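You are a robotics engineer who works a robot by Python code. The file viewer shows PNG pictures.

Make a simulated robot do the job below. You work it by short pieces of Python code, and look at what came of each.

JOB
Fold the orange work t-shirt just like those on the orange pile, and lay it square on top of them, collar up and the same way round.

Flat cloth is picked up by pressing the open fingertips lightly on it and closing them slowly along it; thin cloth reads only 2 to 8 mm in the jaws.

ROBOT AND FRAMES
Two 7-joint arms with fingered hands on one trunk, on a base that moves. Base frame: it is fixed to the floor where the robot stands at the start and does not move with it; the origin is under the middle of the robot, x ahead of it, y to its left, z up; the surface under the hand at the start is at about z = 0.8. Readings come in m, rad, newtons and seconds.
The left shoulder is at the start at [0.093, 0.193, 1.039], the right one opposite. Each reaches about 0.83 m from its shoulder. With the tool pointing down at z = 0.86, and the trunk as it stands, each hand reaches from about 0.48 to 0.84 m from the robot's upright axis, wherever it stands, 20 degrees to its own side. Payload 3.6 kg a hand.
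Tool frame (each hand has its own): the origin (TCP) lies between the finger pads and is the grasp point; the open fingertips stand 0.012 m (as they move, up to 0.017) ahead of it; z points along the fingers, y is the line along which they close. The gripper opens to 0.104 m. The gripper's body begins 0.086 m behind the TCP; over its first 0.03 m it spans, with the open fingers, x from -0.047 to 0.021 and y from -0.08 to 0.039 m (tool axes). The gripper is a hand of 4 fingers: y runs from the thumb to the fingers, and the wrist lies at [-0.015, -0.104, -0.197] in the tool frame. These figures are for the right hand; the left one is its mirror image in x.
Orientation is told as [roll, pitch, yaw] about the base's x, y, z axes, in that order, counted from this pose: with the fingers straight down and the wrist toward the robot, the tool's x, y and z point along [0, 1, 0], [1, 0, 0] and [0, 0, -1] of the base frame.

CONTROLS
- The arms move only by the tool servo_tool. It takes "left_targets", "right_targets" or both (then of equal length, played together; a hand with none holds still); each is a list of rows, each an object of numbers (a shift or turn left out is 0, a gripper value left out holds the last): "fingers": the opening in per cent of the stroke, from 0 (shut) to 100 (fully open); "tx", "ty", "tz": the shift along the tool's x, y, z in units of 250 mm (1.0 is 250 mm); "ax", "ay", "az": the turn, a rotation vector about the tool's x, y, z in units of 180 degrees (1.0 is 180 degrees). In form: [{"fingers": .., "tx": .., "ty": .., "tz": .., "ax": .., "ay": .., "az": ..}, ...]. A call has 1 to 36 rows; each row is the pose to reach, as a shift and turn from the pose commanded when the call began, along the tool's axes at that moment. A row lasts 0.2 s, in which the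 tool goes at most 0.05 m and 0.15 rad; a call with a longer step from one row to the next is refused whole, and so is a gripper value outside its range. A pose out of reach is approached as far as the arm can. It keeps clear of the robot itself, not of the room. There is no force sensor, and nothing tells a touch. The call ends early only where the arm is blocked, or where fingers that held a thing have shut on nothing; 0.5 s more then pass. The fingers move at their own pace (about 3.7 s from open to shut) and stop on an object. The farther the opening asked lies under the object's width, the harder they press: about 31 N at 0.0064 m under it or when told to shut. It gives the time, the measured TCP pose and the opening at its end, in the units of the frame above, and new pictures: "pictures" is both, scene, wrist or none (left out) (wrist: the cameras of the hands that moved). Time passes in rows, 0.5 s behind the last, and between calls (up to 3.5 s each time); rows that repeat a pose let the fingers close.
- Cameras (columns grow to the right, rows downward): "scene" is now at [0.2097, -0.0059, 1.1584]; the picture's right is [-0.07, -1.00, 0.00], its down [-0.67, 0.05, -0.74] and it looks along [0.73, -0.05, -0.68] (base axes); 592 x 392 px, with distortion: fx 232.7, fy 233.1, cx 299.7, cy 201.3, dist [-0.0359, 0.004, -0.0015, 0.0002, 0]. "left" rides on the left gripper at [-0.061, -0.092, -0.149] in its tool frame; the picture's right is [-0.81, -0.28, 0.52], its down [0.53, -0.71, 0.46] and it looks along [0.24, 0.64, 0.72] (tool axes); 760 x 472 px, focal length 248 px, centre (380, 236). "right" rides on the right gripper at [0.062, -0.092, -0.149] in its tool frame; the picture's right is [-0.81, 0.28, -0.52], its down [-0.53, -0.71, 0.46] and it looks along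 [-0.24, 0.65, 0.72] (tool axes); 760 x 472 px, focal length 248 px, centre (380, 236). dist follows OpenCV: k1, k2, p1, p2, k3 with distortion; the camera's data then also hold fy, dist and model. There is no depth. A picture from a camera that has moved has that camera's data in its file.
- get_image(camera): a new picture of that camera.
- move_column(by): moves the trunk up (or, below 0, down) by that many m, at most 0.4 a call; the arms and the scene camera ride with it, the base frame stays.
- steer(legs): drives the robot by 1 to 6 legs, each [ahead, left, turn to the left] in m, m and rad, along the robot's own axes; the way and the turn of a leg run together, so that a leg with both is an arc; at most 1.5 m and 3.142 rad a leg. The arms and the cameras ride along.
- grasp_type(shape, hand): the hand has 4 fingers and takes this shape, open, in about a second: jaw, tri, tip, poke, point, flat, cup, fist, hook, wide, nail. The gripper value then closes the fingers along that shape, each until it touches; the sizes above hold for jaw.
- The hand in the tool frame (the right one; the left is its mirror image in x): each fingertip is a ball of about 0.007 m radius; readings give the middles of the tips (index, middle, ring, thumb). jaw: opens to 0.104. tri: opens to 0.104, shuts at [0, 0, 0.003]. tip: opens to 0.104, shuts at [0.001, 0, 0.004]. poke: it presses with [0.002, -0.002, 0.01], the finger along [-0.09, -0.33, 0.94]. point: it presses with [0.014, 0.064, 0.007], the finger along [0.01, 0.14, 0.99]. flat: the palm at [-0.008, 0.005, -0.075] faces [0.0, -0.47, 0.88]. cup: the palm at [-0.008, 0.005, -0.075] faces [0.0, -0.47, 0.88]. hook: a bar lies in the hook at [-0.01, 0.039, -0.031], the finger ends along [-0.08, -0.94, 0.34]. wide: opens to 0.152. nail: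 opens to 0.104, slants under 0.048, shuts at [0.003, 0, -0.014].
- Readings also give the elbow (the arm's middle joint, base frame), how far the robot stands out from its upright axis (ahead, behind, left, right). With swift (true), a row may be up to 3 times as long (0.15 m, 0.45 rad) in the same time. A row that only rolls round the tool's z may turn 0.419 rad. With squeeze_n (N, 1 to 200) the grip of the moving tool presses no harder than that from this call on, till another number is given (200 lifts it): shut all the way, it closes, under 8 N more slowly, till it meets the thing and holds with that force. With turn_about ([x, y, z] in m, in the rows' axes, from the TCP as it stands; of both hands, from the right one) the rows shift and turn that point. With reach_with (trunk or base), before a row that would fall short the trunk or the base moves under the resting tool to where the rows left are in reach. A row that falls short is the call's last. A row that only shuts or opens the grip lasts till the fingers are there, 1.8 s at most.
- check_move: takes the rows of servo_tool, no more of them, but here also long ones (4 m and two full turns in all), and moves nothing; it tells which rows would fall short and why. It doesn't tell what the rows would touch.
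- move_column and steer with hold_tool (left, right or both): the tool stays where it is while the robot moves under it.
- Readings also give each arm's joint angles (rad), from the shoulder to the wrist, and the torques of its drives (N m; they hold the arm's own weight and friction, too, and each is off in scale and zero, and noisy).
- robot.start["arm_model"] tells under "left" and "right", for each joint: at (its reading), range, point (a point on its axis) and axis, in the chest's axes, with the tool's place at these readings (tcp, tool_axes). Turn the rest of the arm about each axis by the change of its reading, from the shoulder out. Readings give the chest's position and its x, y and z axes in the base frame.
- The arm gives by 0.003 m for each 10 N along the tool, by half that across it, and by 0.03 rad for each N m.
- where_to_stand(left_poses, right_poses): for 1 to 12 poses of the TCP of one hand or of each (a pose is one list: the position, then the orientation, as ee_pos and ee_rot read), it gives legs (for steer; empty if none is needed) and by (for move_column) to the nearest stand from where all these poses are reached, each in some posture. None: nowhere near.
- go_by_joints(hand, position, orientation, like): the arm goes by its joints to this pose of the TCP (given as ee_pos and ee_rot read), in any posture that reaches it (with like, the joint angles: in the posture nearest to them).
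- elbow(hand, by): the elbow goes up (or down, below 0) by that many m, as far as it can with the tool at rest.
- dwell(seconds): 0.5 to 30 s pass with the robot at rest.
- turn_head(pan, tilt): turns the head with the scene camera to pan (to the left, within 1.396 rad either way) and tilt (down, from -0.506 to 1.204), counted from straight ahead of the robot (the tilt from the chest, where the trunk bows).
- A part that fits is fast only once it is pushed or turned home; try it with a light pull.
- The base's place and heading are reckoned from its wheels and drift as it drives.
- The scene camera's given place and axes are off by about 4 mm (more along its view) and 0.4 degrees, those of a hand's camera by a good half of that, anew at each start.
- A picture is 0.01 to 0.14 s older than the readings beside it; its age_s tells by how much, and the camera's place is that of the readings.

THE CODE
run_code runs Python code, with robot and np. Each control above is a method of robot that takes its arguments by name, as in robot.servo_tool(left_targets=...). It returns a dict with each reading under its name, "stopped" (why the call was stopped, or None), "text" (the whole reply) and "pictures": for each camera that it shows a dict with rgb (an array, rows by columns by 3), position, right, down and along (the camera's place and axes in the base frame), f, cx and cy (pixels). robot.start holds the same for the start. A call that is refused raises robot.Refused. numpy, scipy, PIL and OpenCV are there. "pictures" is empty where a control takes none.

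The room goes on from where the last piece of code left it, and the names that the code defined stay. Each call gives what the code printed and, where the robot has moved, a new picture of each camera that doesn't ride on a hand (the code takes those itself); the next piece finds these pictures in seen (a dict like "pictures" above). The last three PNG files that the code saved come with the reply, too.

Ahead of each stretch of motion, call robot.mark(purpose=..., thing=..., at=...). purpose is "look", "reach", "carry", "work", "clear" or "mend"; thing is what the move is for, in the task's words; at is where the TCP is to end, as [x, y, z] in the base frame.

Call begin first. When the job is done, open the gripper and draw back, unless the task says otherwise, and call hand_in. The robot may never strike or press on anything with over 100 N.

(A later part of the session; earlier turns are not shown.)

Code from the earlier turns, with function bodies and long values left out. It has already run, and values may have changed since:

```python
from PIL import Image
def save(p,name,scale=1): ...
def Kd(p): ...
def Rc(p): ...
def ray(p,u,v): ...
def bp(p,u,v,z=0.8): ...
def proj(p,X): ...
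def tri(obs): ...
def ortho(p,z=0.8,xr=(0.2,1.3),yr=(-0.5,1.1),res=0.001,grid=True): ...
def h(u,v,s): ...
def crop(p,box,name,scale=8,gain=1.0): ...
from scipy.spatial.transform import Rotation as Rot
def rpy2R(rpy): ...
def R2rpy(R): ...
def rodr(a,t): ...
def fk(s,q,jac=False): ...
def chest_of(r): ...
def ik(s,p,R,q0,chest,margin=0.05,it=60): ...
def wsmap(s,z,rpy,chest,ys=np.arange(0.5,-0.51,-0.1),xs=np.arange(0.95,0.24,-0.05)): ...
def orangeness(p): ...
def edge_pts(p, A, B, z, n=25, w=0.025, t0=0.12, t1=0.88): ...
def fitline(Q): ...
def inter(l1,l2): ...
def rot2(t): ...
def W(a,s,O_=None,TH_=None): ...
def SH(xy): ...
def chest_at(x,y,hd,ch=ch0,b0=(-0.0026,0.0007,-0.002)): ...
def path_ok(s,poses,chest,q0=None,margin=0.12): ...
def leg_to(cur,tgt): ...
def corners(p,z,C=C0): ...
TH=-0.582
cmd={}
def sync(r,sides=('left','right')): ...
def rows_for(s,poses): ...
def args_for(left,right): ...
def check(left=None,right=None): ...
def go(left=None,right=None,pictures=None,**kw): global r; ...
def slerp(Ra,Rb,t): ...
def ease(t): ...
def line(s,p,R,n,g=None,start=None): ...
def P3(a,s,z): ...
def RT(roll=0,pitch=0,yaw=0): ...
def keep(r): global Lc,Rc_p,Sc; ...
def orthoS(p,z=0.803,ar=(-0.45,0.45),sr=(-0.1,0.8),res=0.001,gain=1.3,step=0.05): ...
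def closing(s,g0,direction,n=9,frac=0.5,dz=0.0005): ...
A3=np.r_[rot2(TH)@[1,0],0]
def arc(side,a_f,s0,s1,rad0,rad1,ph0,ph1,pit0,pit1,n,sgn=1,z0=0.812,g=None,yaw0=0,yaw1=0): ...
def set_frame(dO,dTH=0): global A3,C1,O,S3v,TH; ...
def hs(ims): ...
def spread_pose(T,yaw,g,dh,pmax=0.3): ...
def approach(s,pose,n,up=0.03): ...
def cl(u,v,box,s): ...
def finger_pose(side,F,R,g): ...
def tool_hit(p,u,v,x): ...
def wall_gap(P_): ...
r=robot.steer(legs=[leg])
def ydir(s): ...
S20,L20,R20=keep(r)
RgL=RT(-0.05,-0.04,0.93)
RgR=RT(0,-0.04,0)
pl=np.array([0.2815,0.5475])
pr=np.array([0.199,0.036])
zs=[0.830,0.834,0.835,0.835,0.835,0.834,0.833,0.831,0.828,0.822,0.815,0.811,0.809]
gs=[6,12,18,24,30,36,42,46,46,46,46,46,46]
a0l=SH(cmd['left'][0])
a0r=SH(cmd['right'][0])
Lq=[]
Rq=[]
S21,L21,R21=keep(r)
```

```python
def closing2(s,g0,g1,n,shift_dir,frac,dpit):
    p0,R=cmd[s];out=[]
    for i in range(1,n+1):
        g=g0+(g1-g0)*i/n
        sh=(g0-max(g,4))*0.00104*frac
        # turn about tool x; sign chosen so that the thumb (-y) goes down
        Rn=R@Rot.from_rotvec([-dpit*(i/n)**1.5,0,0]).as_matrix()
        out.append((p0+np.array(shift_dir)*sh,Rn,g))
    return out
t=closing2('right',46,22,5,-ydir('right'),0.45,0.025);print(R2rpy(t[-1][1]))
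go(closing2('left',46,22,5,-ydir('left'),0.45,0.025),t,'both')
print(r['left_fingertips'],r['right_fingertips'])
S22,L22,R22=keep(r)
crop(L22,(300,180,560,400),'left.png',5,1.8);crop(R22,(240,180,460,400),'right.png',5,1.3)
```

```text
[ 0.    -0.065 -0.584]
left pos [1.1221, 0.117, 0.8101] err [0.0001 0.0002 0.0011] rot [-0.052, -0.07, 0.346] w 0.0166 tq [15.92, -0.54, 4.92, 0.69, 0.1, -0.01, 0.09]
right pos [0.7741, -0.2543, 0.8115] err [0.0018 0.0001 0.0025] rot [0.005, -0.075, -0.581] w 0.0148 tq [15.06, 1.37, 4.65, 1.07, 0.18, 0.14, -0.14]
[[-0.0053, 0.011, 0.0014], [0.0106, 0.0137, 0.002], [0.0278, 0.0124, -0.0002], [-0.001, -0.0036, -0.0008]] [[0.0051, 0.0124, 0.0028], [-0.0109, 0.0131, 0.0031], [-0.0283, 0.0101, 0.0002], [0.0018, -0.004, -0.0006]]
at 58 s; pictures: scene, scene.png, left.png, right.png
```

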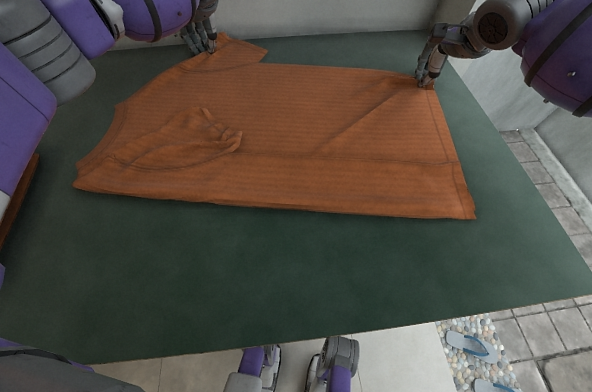

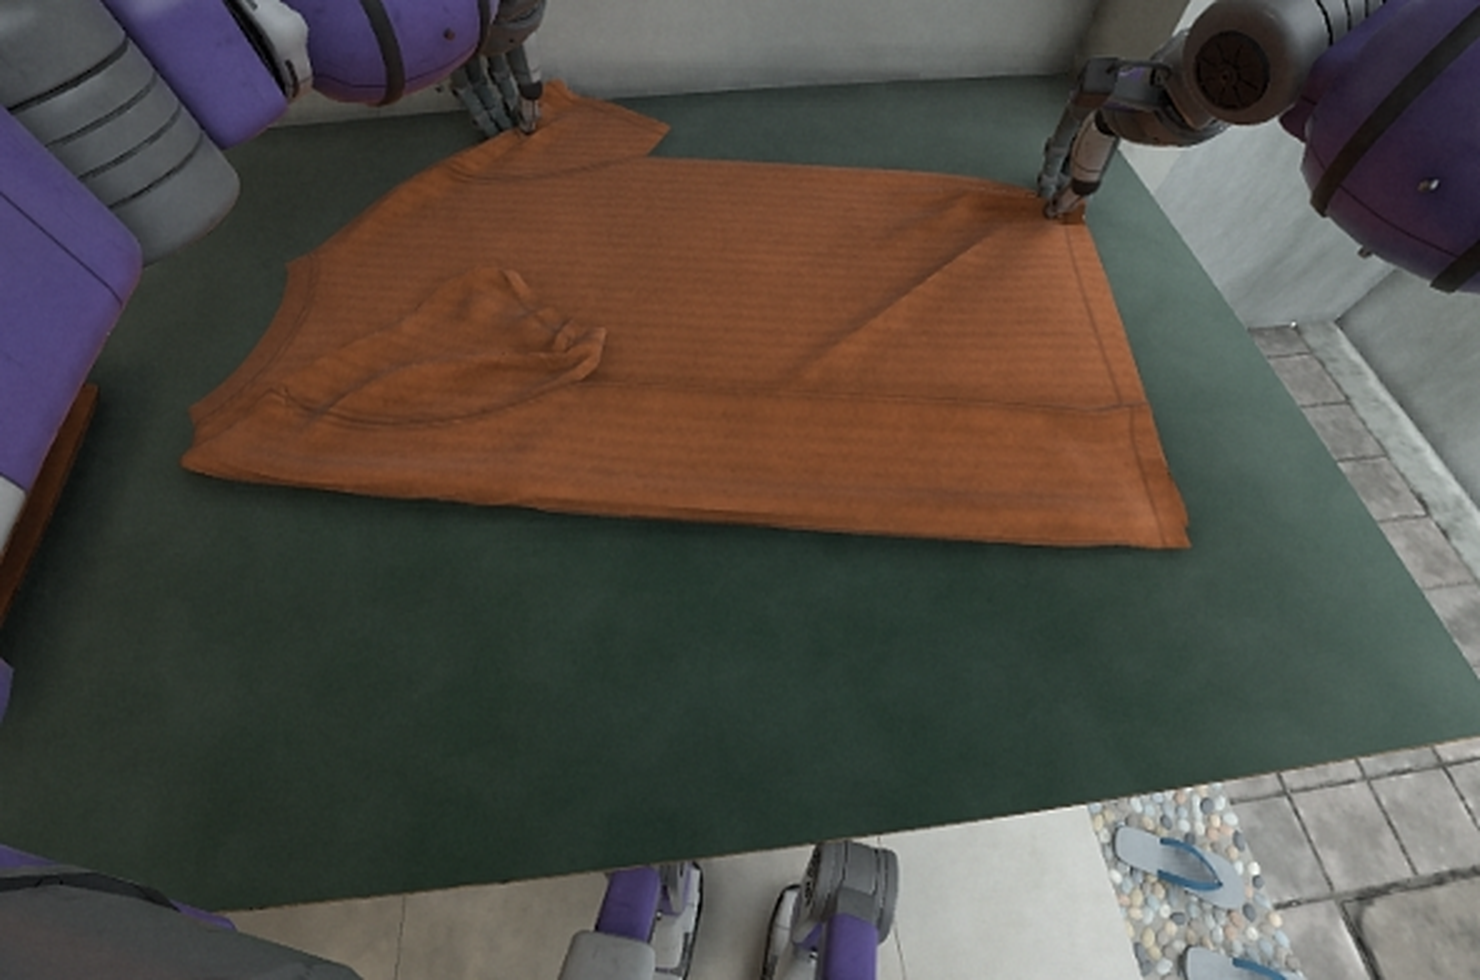

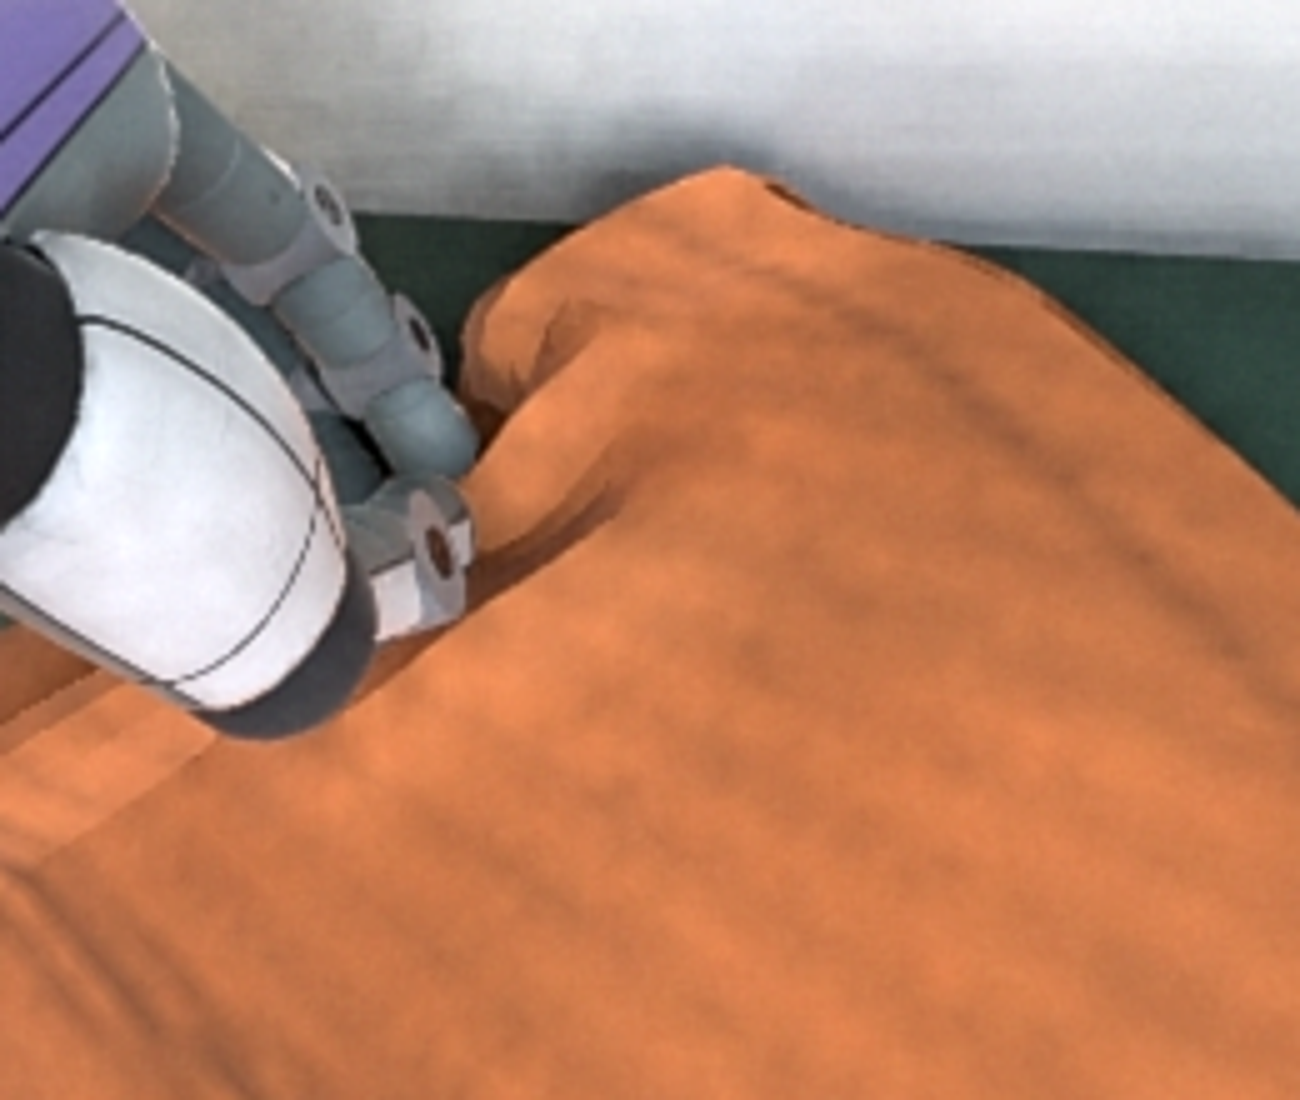

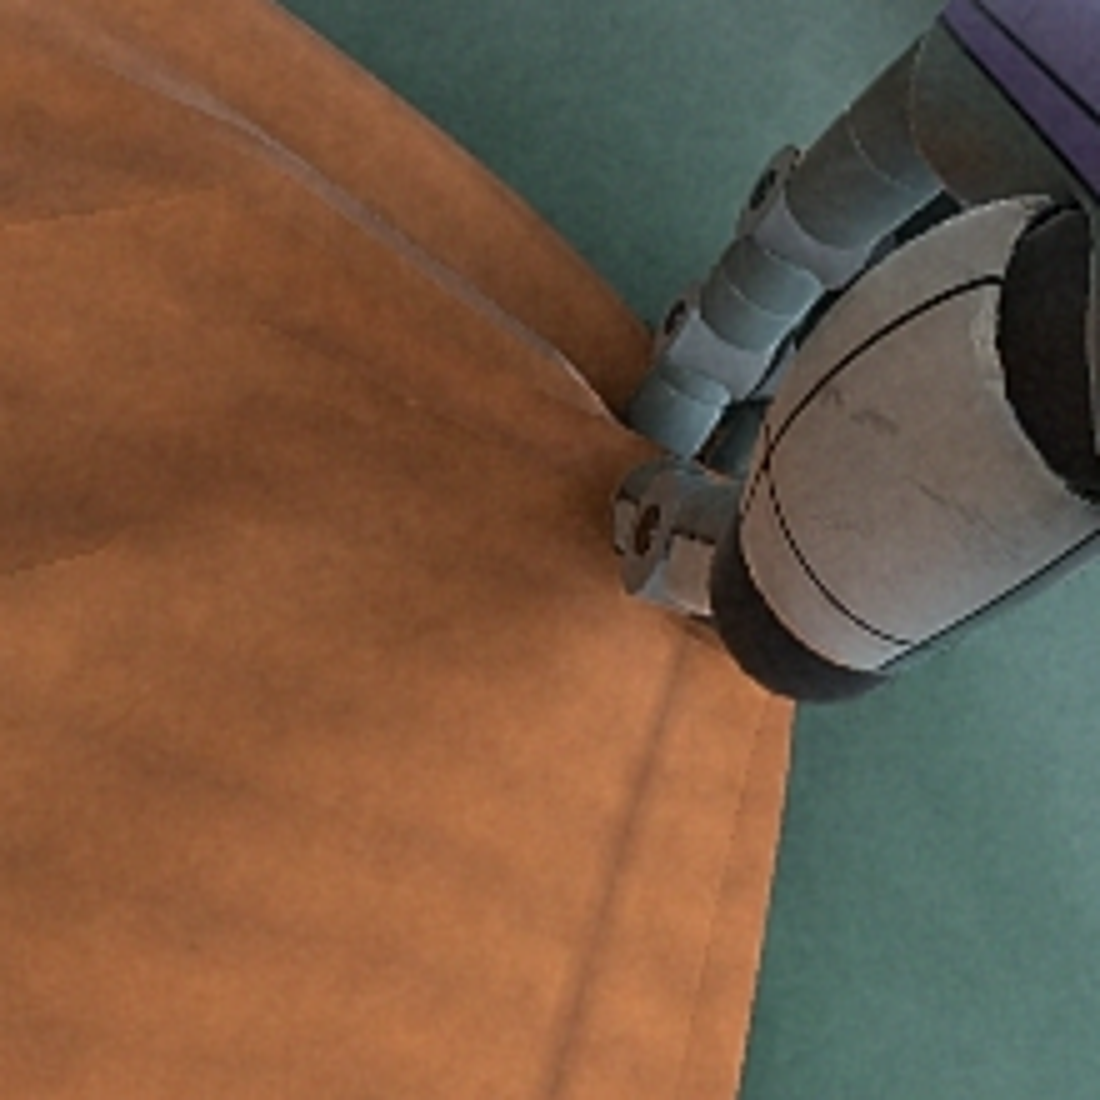

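```python
Lq=closing2('left',22,0,5,-ydir('left'),0.45,0.0);Rq=closing2('right',22,0,5,-ydir('right'),0.45,0.0)
Lq.append(Lq[-1]);Rq.append(Rq[-1])
go(Lq,Rq,'both')
print(r['left_fingertips'],r['right_fingertips'])
L23=r['pictures']['left'];R23=r['pictures']['right']
Lq=line('left',cmd['left'][0]+[0,0,0.028]-0.008*A3,cmd['left'][1],4);Rq=line('right',cmd['right'][0]+[0,0,0.024]-0.008*A3,cmd['right'][1],4)
go(Lq,Rq,'both')
print(r['left_fingertips'],r['right_fingertips'],SH(cmd['left'][0]),SH(cmd['right'][0]))
S24,L24,R24=keep(r)
crop(L24,(300,180,560,400),'left.png',5,1.8);crop(R24,(240,180,460,400),'right.png',5,1.3)
```

```text
left pos [1.1146, 0.1148, 0.811] err [0.0006 0.0008 0.002 ] rot [-0.054, -0.07, 0.348] w 0.0033 tq [14.75, -0.61, 5.29, 0.84, 0.23, 0.02, 0.08]
right pos [0.7665, -0.249, 0.8123] err [0.0012 0.0008 0.0033] rot [0.005, -0.075, -0.581] w 0.0037 tq [14.38, 2.13, 4.46, 0.56, -0.07, 0.22, -0.12]
[[-0.0064, 0.009, 0.0042], [0.0125, 0.0073, 0.0017], [0.0276, 0.0039, 0.0004], [-0.001, -0.0027, -0.0001]] [[0.0088, 0.0101, 0.0034], [-0.0112, 0.0085, 0.0028], [-0.0281, 0.0066, 0.0008], [-0.0007, 0.0004, -0.0012]]
left pos [1.1077, 0.1183, 0.8364] err [ 0.0003 -0.0001 -0.0006] rot [-0.051, -0.066, 0.346] w 0.0019 tq [18.19, 0.1, 6.21, 0.54, -0.67, 0.01, 0.11]
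right pos [0.7586, -0.2453, 0.8332] err [0.     0.0001 0.0002] rot [0.003, -0.068, -0.583] w 0.0033 tq [18.26, 1.71, 6.49, 1.04, -0.31, -0.3, 0.03]
[[-0.0062, 0.0094, 0.0039], [0.0118, 0.0059, 0.0017], [0.0278, 0.0027, 0.0002], [-0.0011, -0.0012, 0.0005]] [[0.0088, 0.0101, 0.0034], [-0.0109, 0.0093, 0.0026], [-0.0276, 0.0044, 0.0013], [-0.0003, 0.001, -0.0011]] [0.2618 0.5317] [0.1713 0.036 ]
at 62 s; pictures: scene, scene.png, left.png, right.png
```

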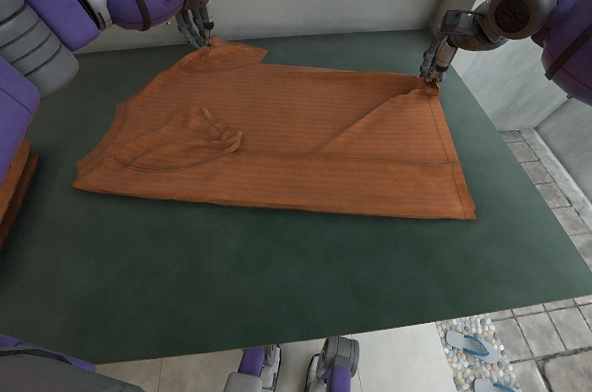

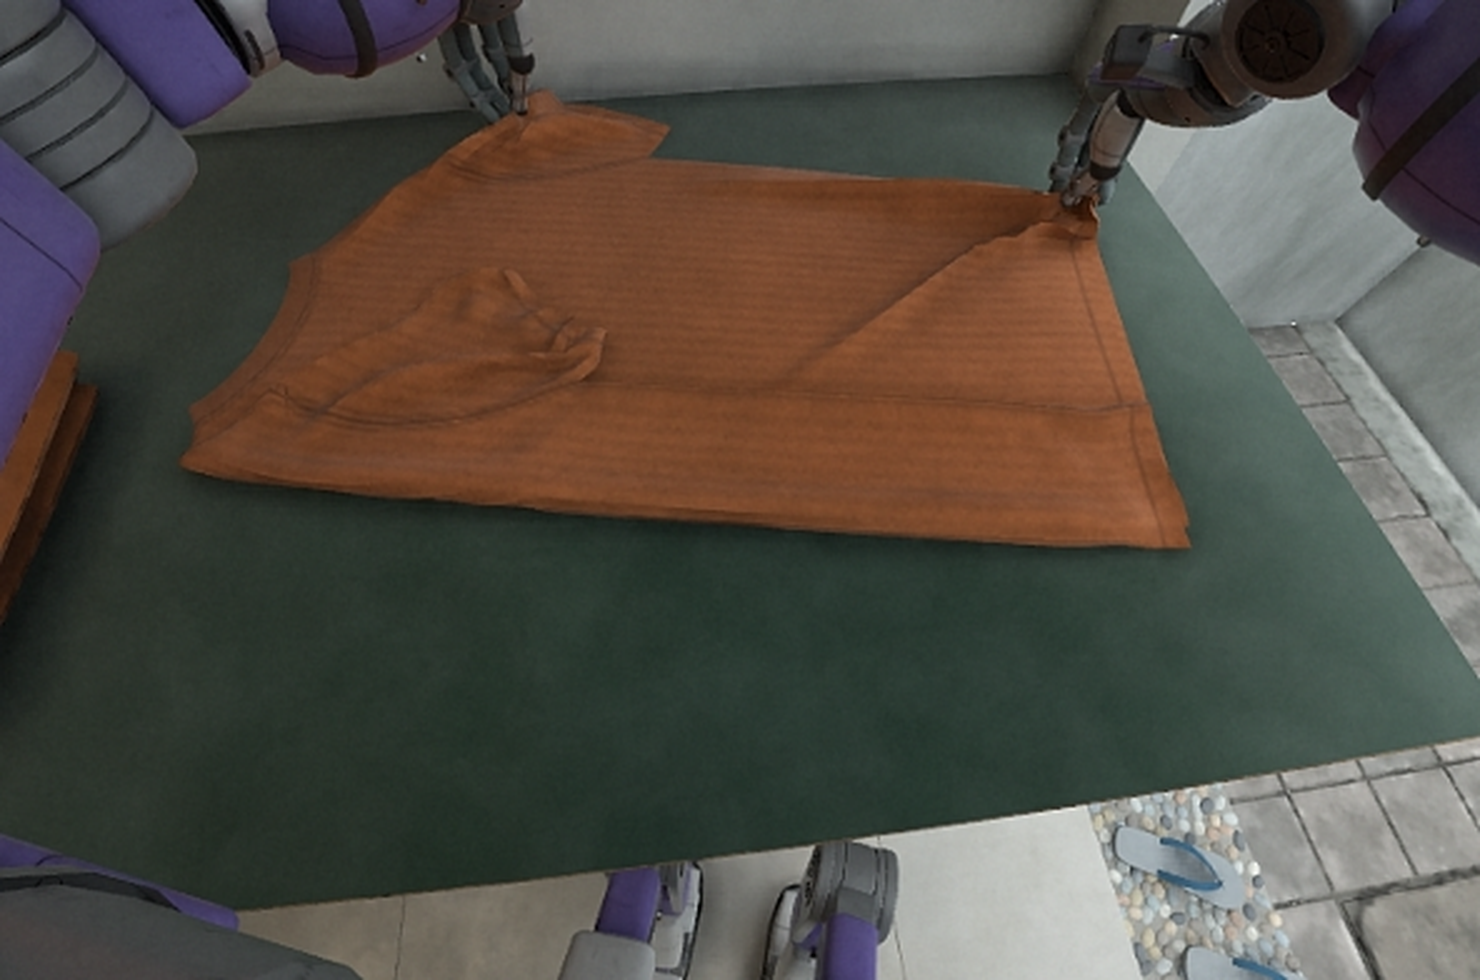

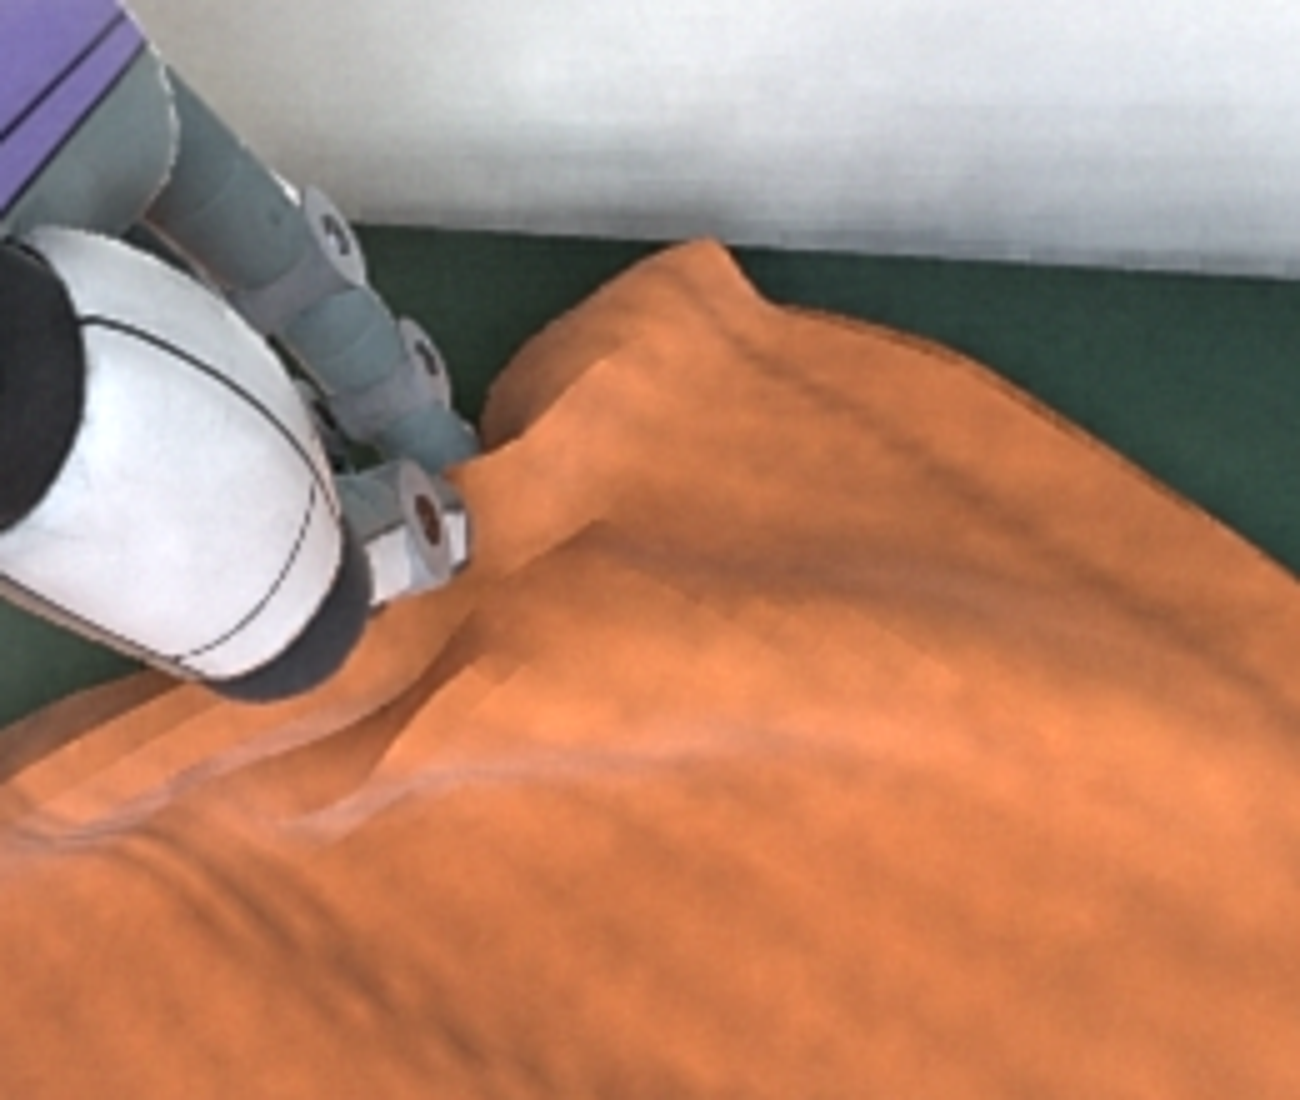

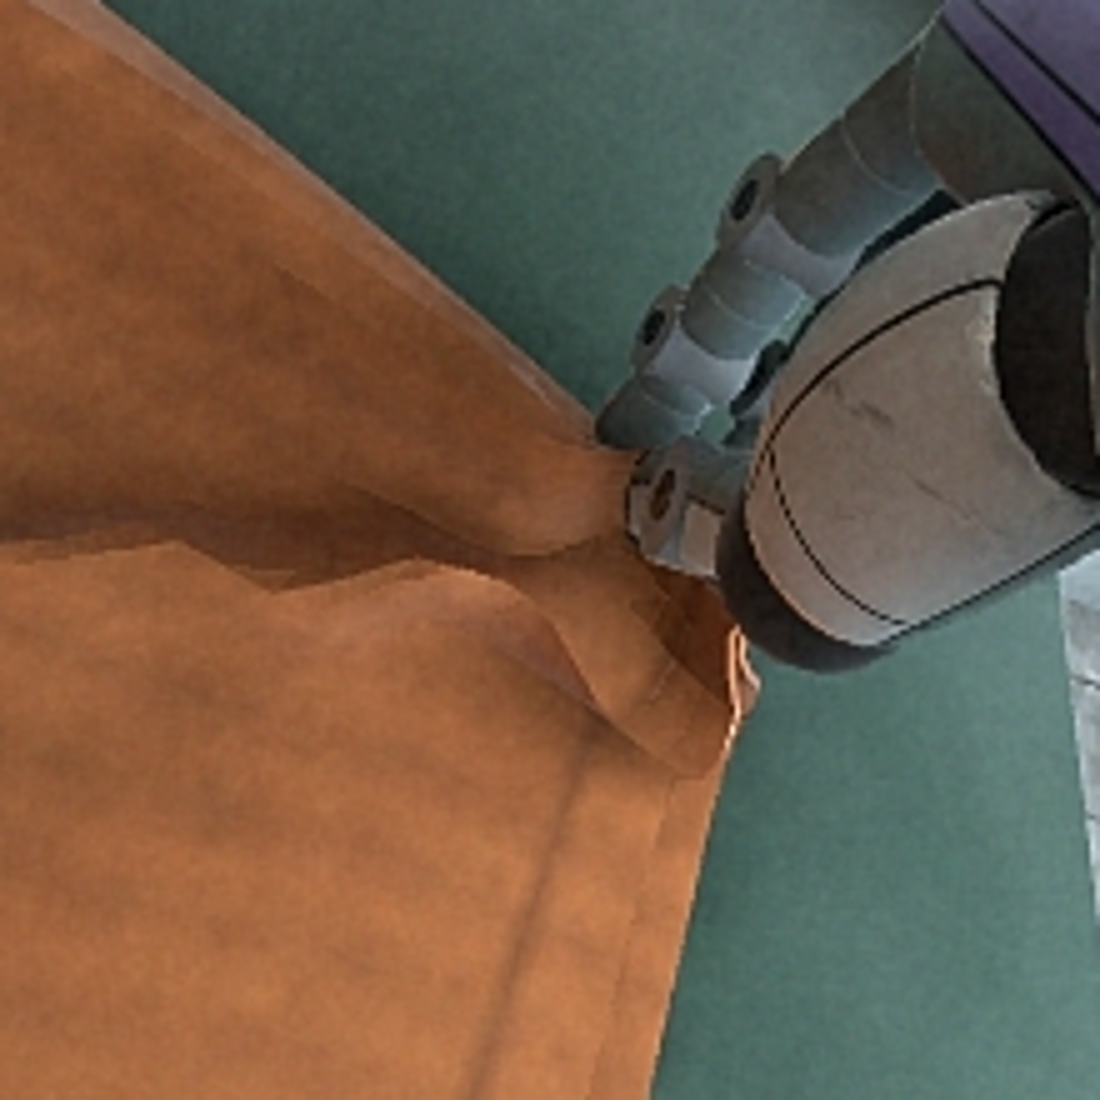

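```python
from scipy.interpolate import PchipInterpolator
def spline(wps,n,g=None):
    # wps rows: t,a,s,z,roll,pitch,yaw
    wps=np.array(wps,float);f=PchipInterpolator(wps[:,0],wps[:,1:]);out=[]
    for i in range(1,n+1):
        v=f(wps[0,0]+(wps[-1,0]-wps[0,0])*ease(i/n));out.append((P3(*v[:3]),RT(*v[3:6]),g))
    return out
def cur(s):
    p,R=cmd[s];e=R2rpy(R);return [*SH(p),p[2],e[0],e[1],(e[2]-TH+np.pi)%(2*np.pi)-np.pi]
LW=[[0,*cur('left')],[0.33,0.235,0.545,0.895,-0.03,-0.06,0.65],[0.66,0.185,0.552,0.938,0,-0.05,0.22],[1,0.125,0.553,0.952,0,-0.05,-0.25]]
LW2=[[1.33,0.065,0.553,0.938,0,-0.1,-0.65],[1.66,0.012,0.553,0.897,0,-0.15,-0.95],[2,-0.02,0.553,0.853,0,-0.2,-1.07]]
RW=[[0,*cur('right')],[0.5,0.16,0.034,0.866,0,-0.12,0],[1,0.128,0.032,0.878,0,-0.2,0]]
RW2=[[1.5,0.085,0.032,0.866,0,-0.3,0],[2,0.056,0.032,0.835,0,-0.35,0]]
check(spline(LW+LW2,26),spline(RW+RW2,26))
Lq=spline(LW,13);Rq=spline(RW,13)
robot.mark(purpose='work',thing='orange work t-shirt, fold far side in',at=list(Lq[-1][0]))
go(Lq,Rq,'both')
S25,L25,R25=keep(r)
```

```text
every row is in reach
left fingertips at the last pose, as now bent (base frame): [[0.878, 0.283, 0.851], [0.896, 0.284, 0.852], [0.912, 0.286, 0.853], [0.884, 0.293, 0.853]]
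right fingertips at the last pose, as now bent (base frame): [[0.674, -0.184, 0.834], [0.662, -0.2, 0.835], [0.649, -0.211, 0.836], [0.661, -0.185, 0.836]]
left pos [1.0048, 0.2109, 0.9521] err [-0.0002 -0.0006  0.0001] rot [0.002, -0.052, -0.831] w 0.0007 tq [10.41, -0.39, 7.85, -0.89, -0.23, 0.48, 0.07]
right pos [0.7207, -0.2251, 0.8778] err [ 0.0005 -0.0003 -0.0002] rot [0.0, -0.202, -0.583] w 0.0033 tq [15.31, 1.11, 6.56, 0.03, -0.41, -0.31, -0.08]
at 66 s; pictures: scene, scene.png, left.png, right.png
```

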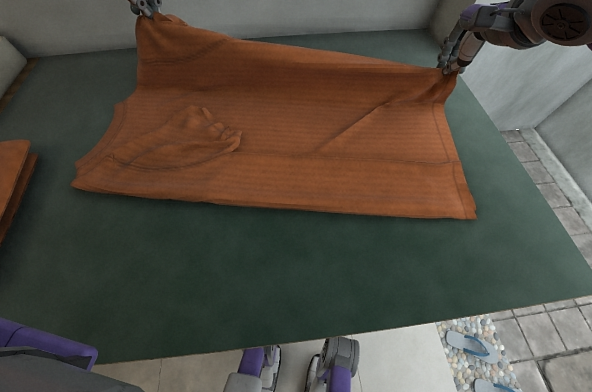

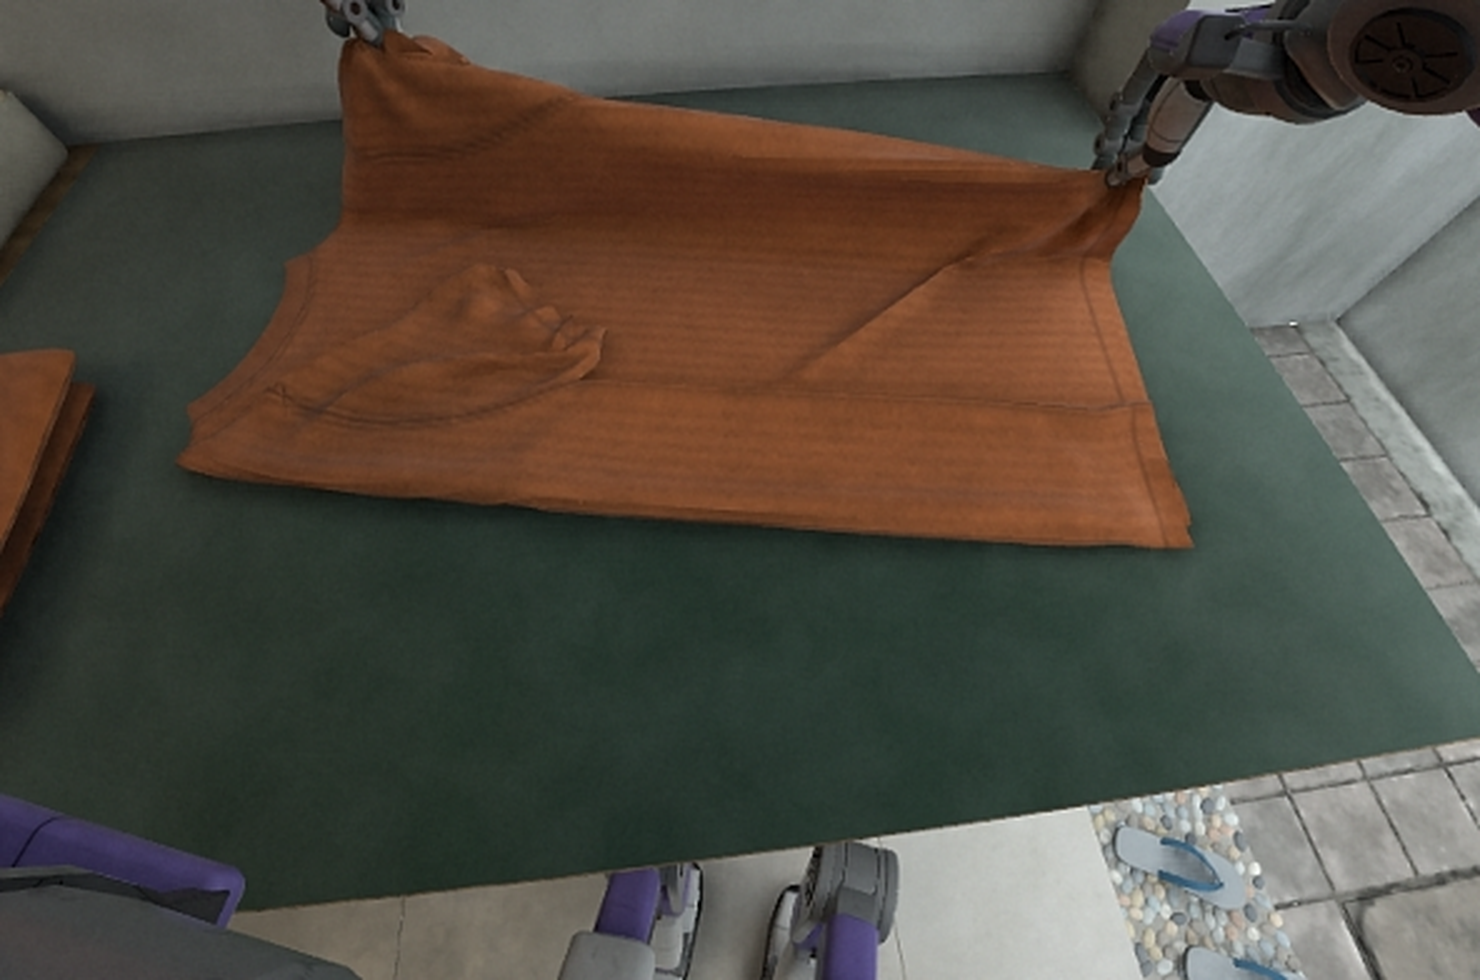

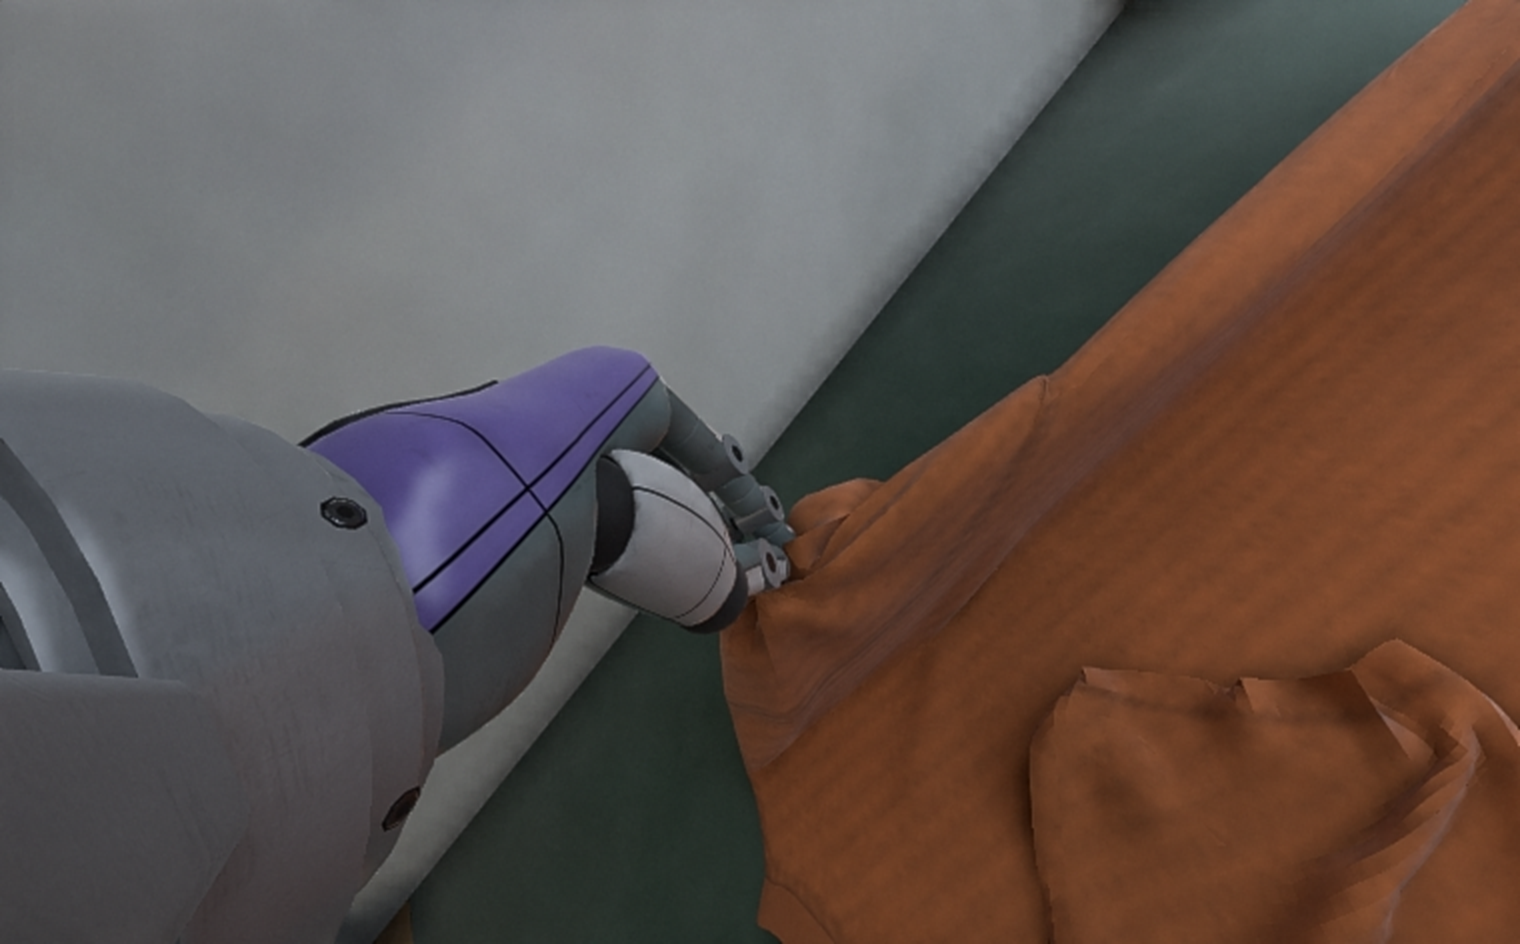

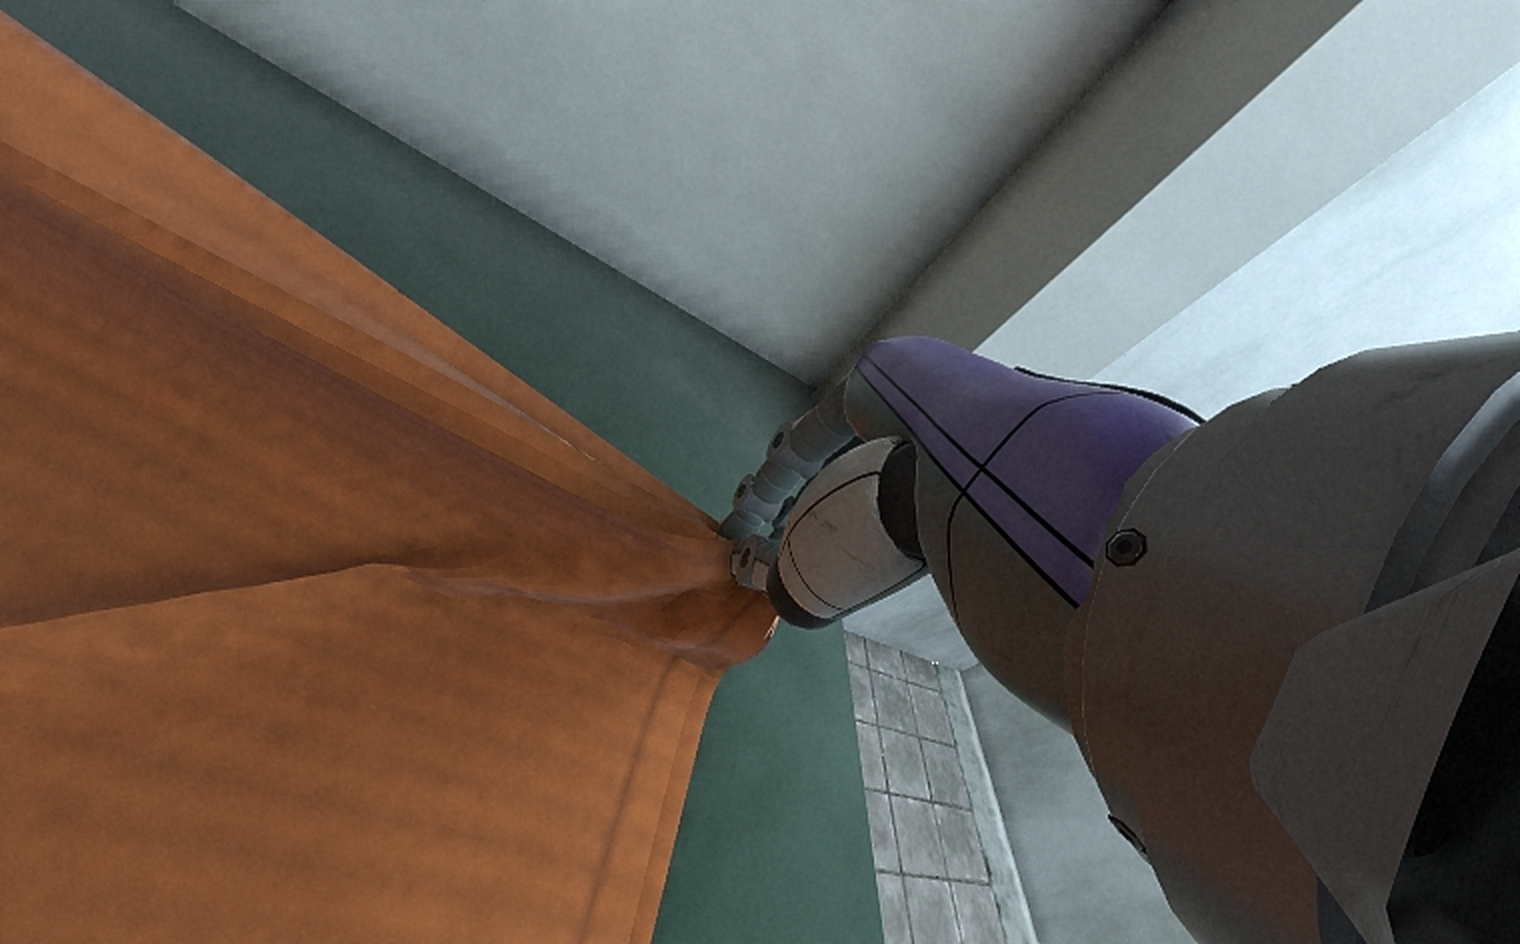

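```python
LW=[[0,*cur('left')],[0.33,0.075,0.550,0.940,0,-0.12,-0.8],[0.66,0.02,0.550,0.903,0,-0.18,-1.15],[1,-0.018,0.550,0.858,0,-0.2,-1.25]]
RW=[[0,*cur('right')],[0.5,0.088,0.031,0.866,0,-0.3,0],[1,0.060,0.030,0.837,0,-0.35,0]]
Lq=spline(LW,13);Rq=spline(RW,13)
c=check(Lq,Rq)
robot.mark(purpose='work',thing='orange work t-shirt, fold far side in',at=list(Lq[-1][0]))
go(Lq,Rq,'both')
S26,L26,R26=keep(r)
```

```text
every row is in reach
left fingertips at the last pose, as now bent (base frame): [[0.875, 0.281, 0.856], [0.893, 0.279, 0.856], [0.911, 0.278, 0.858], [0.883, 0.287, 0.858]]
right fingertips at the last pose, as now bent (base frame): [[0.676, -0.188, 0.836], [0.664, -0.203, 0.837], [0.651, -0.215, 0.837], [0.663, -0.189, 0.838]]
left pos [0.8846, 0.2879, 0.8577] err [ 0.0006  0.     -0.0003] rot [0.0, -0.197, -1.833] w 0.0007 tq [5.9, 4.36, 7.54, -0.59, 0.61, 0.18, 0.06]
right pos [0.6632, -0.1886, 0.837] err [0.0008 0.0004 0.    ] rot [-0.003, -0.346, -0.58] w 0.0033 tq [12.13, 3.84, 6.13, 0.94, -0.58, -0.05, -0.08]
at 69 s; pictures: scene, scene.png, left.png, right.png
```

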